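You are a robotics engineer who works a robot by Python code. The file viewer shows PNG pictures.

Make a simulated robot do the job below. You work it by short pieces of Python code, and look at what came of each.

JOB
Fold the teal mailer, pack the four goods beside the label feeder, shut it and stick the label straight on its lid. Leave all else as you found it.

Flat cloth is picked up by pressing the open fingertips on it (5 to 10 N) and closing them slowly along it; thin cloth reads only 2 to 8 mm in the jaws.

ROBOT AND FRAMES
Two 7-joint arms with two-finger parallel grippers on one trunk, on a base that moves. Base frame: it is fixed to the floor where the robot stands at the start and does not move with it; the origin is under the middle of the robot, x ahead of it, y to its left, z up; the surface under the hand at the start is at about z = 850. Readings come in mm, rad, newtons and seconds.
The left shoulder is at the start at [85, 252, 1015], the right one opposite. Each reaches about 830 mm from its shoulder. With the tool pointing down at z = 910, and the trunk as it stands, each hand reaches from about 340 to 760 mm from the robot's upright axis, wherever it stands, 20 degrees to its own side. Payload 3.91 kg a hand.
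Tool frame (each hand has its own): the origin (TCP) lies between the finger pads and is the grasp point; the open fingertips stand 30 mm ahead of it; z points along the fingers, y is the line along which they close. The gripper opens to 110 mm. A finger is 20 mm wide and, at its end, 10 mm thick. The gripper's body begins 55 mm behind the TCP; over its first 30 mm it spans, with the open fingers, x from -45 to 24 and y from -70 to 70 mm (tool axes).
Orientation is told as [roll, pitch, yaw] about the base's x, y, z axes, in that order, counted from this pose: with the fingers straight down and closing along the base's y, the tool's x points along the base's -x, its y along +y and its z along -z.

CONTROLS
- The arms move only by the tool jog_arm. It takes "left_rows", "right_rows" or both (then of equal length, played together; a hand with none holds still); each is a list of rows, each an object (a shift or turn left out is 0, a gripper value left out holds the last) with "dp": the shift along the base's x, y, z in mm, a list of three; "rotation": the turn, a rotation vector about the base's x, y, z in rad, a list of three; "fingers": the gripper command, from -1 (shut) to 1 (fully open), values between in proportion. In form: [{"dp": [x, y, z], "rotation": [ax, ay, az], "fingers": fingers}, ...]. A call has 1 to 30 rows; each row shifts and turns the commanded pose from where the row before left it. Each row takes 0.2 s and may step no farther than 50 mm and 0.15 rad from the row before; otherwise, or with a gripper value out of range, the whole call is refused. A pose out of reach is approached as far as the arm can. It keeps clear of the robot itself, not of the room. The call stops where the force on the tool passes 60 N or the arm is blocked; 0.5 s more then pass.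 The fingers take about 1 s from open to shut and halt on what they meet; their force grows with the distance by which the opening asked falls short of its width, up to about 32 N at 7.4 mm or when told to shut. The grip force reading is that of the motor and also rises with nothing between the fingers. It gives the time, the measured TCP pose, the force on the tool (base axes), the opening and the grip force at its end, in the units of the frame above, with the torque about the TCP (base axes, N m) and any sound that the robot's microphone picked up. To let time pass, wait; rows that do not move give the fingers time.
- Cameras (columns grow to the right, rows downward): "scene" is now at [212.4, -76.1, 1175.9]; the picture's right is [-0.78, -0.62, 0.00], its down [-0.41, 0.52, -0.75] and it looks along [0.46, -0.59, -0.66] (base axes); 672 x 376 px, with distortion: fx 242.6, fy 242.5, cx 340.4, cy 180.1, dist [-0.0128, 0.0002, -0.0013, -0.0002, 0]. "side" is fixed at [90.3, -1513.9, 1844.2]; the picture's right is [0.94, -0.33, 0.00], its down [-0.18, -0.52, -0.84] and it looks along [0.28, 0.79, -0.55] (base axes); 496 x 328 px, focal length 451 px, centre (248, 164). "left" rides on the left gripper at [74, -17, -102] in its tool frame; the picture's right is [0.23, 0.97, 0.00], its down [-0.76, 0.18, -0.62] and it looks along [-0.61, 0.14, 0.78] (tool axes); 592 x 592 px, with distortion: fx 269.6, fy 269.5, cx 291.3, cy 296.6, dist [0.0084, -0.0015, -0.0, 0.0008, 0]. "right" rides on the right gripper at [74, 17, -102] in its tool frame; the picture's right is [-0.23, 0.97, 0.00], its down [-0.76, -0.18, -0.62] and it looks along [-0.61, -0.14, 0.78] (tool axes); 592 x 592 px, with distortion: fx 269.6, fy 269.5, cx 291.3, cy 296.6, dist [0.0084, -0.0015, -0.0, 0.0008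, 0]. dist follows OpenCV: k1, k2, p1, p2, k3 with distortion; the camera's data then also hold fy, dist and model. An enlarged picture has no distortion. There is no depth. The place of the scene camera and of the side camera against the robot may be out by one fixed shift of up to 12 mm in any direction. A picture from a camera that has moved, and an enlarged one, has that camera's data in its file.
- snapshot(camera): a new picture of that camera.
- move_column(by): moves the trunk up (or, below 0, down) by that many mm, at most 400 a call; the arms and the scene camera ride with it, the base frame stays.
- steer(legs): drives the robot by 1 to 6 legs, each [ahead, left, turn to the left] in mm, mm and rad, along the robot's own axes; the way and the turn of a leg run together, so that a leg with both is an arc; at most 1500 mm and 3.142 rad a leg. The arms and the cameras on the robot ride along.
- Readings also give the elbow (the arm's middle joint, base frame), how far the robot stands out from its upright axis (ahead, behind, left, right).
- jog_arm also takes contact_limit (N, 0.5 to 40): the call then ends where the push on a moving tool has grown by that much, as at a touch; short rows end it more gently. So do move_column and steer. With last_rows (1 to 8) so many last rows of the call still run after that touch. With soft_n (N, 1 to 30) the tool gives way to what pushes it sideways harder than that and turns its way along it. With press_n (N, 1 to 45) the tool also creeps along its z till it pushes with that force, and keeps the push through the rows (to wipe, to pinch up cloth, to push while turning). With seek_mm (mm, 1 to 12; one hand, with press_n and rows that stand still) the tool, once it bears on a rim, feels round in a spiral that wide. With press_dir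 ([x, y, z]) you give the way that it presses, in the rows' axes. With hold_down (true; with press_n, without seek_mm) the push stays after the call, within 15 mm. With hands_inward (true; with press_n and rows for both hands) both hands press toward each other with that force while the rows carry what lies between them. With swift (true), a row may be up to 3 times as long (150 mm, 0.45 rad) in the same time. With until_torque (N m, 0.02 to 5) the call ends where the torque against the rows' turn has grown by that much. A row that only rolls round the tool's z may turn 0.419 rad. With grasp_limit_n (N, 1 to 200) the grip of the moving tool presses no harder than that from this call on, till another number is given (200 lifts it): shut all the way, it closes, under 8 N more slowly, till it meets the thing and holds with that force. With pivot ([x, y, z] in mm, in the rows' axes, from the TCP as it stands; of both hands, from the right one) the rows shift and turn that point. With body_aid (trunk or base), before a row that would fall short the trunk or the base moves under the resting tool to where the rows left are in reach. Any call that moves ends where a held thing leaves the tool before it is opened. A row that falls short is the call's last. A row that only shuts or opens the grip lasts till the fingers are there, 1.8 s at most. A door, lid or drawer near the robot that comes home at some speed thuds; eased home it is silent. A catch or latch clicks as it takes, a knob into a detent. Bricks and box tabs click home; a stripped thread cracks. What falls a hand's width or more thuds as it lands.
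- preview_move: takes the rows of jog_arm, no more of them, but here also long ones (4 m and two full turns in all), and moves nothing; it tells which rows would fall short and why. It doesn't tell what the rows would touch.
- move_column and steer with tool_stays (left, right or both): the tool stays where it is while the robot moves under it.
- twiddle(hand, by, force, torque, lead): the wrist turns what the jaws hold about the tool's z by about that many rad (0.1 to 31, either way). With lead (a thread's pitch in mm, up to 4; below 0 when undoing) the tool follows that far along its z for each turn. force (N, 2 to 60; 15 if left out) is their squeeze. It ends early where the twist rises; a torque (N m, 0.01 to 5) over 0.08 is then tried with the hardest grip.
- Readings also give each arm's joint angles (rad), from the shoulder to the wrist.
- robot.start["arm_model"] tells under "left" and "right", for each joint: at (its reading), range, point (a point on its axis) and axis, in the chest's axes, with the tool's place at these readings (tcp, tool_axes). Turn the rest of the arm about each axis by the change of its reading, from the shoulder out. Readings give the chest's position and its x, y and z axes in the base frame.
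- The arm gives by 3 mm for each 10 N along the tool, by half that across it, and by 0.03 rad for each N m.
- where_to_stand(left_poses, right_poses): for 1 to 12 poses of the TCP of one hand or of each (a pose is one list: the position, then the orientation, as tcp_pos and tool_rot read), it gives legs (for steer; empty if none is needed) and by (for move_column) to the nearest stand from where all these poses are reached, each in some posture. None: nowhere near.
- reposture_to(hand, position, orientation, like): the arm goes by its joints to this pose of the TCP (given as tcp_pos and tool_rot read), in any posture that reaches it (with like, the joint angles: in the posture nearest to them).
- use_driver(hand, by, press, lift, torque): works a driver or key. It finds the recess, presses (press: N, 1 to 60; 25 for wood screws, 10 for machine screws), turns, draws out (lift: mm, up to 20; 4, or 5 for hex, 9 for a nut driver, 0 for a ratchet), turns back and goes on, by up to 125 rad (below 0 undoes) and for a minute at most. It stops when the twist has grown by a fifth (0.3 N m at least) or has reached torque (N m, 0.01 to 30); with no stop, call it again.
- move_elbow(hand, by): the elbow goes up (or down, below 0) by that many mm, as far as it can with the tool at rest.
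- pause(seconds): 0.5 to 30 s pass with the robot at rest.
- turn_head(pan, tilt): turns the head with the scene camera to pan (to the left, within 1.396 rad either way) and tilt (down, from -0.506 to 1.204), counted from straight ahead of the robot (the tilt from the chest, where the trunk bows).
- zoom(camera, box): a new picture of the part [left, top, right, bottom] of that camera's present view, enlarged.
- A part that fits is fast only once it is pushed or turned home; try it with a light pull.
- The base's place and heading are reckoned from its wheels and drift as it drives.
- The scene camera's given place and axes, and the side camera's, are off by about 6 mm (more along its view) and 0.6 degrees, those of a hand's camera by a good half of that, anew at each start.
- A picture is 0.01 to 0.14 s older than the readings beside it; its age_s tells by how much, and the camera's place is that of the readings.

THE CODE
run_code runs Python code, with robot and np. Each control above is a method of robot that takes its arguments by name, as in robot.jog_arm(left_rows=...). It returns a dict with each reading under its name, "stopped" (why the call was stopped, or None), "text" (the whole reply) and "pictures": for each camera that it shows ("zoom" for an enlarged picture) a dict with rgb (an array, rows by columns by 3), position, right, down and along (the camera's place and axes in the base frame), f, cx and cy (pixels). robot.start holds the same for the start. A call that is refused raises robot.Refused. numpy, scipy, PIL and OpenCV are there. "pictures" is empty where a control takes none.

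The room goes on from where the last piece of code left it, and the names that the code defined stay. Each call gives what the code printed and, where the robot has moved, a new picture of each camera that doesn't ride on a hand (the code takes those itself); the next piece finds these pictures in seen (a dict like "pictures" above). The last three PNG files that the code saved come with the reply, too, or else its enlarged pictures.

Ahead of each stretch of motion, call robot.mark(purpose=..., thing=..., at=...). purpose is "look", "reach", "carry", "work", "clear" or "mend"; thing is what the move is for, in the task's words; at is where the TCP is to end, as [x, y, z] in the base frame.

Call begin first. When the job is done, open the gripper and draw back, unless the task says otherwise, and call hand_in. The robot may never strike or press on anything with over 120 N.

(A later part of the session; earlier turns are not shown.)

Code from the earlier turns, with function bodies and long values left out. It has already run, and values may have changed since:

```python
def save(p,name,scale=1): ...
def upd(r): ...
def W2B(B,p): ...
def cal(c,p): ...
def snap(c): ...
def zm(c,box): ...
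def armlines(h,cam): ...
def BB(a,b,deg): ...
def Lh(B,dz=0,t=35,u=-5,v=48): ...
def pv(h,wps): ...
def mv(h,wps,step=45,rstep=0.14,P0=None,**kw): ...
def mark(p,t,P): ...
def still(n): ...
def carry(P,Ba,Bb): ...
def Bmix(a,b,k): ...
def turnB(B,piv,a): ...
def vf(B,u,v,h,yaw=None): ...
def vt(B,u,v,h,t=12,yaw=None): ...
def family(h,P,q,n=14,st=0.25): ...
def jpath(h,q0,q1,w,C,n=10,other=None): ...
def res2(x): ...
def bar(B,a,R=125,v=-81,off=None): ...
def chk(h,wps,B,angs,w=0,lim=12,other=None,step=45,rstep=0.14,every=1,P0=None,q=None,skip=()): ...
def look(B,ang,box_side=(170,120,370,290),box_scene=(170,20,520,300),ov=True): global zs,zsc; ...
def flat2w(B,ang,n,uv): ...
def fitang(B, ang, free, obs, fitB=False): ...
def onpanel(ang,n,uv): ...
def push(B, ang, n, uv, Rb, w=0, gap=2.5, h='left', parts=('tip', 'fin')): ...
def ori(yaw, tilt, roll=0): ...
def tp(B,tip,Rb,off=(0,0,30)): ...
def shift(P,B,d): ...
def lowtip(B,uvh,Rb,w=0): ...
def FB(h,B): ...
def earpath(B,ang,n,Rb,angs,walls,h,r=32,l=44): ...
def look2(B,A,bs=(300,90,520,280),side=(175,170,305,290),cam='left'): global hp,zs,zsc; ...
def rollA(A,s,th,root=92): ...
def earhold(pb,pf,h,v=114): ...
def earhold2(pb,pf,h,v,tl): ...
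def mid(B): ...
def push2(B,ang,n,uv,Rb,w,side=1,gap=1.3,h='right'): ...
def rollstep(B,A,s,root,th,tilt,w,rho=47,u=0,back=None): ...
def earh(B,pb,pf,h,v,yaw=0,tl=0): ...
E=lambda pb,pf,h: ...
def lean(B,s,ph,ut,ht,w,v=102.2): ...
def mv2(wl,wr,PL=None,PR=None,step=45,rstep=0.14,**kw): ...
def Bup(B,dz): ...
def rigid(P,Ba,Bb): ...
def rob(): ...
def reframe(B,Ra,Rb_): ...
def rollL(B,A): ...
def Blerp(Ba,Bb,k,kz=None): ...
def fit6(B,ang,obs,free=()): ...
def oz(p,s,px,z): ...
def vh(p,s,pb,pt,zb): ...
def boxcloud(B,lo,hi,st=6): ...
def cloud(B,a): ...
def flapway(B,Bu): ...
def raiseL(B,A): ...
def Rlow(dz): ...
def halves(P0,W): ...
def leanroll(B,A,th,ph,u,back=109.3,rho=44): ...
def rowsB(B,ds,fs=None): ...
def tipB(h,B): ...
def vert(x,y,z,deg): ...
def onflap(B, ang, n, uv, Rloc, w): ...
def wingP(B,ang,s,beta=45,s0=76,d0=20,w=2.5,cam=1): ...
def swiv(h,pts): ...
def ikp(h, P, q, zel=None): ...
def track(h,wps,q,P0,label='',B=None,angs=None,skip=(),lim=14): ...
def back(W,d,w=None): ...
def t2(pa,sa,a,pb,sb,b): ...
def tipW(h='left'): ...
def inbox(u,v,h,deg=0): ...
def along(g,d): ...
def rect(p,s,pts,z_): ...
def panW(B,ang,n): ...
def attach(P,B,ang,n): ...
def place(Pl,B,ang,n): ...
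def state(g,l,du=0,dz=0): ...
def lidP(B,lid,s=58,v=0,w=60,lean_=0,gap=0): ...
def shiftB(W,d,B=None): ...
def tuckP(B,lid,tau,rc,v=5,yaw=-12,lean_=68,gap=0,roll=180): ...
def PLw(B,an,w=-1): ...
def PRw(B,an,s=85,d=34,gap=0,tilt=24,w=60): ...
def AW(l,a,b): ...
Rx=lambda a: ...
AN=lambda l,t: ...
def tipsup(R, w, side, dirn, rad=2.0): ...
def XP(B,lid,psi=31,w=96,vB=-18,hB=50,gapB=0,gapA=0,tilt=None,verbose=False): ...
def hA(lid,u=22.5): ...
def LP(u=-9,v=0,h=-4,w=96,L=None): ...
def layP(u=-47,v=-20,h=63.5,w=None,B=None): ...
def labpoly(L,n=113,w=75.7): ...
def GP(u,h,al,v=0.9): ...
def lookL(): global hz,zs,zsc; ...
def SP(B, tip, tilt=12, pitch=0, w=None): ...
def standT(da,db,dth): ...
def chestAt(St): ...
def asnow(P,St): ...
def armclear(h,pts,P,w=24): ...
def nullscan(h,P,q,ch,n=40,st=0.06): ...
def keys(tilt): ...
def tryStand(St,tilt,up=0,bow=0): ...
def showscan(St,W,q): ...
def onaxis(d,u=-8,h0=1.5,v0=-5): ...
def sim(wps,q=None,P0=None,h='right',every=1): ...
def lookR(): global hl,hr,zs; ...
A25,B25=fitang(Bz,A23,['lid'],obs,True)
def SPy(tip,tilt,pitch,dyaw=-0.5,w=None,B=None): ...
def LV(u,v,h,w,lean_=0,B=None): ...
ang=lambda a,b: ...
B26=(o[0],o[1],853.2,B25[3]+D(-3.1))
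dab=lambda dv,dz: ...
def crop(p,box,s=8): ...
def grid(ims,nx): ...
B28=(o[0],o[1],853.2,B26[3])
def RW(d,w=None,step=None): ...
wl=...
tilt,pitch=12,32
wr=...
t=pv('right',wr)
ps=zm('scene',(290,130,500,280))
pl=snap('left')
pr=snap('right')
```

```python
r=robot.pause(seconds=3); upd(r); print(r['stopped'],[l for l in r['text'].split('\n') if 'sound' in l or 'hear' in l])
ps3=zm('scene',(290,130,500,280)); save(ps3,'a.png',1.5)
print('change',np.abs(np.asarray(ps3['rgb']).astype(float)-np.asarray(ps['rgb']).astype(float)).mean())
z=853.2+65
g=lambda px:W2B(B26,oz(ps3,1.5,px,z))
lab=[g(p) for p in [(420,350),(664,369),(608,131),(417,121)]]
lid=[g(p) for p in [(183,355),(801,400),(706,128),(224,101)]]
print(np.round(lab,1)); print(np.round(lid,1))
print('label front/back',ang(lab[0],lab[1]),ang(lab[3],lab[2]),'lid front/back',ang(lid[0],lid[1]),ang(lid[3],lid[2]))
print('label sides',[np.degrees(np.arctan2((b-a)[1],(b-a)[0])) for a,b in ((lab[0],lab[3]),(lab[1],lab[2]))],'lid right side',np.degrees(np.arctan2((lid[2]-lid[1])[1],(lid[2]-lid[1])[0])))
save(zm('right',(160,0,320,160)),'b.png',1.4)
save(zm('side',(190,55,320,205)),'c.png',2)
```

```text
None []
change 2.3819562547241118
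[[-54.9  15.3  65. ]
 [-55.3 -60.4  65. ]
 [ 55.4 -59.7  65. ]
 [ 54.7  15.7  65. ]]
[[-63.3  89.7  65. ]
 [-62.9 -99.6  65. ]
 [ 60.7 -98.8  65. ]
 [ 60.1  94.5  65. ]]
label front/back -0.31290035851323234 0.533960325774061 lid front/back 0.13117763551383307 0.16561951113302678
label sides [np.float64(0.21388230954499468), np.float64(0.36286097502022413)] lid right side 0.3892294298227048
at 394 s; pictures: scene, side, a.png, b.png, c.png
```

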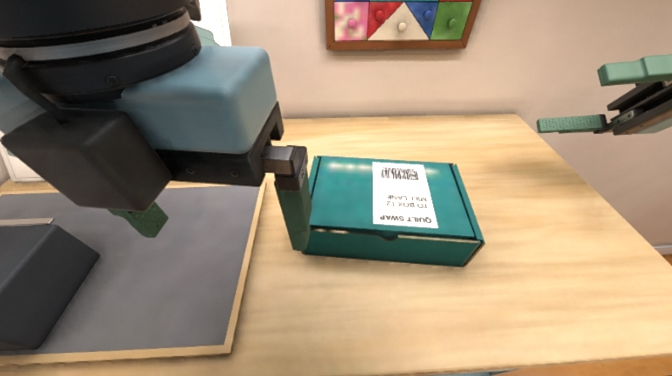

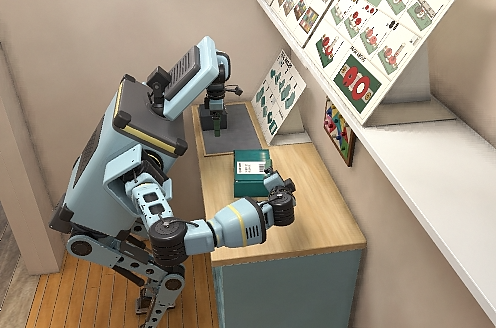

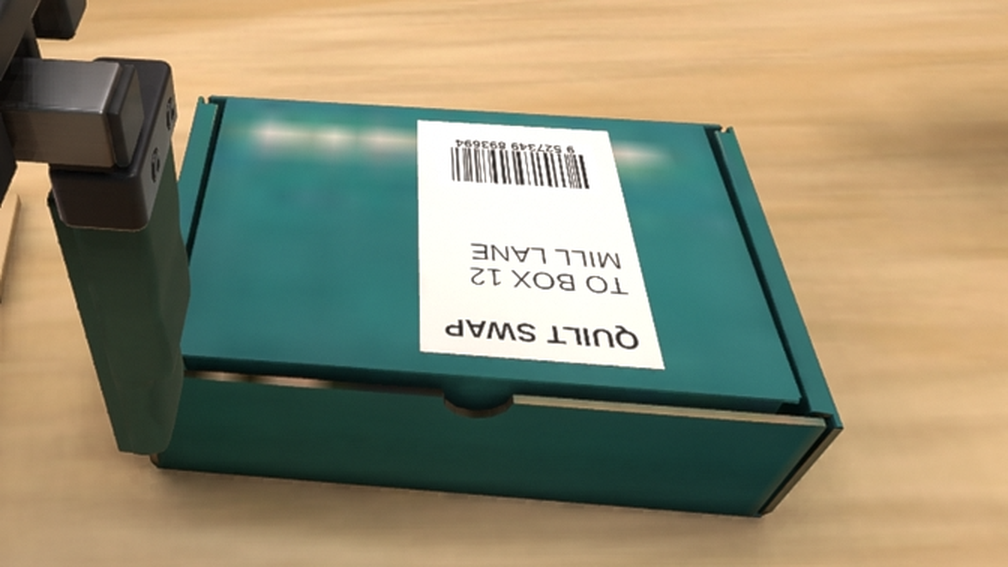

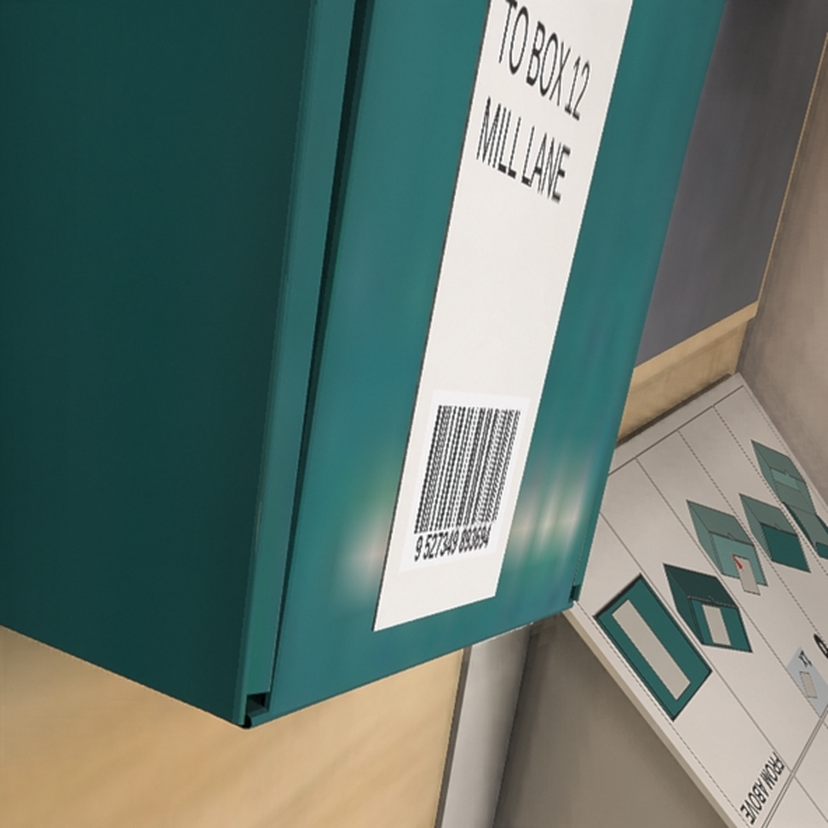

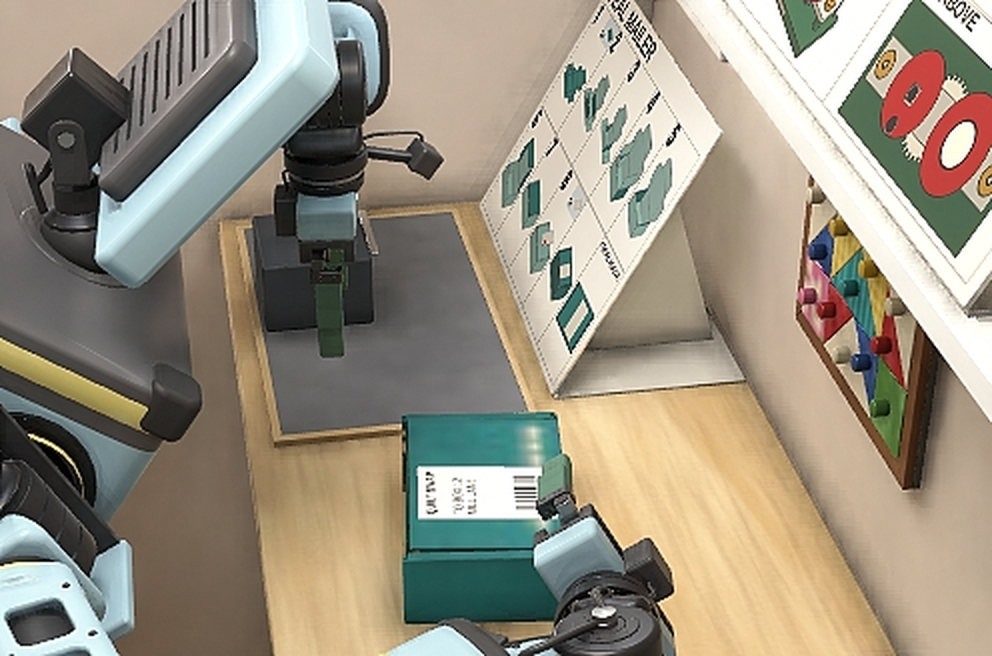

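Request:
hand_in()

```text
Handed in.
```

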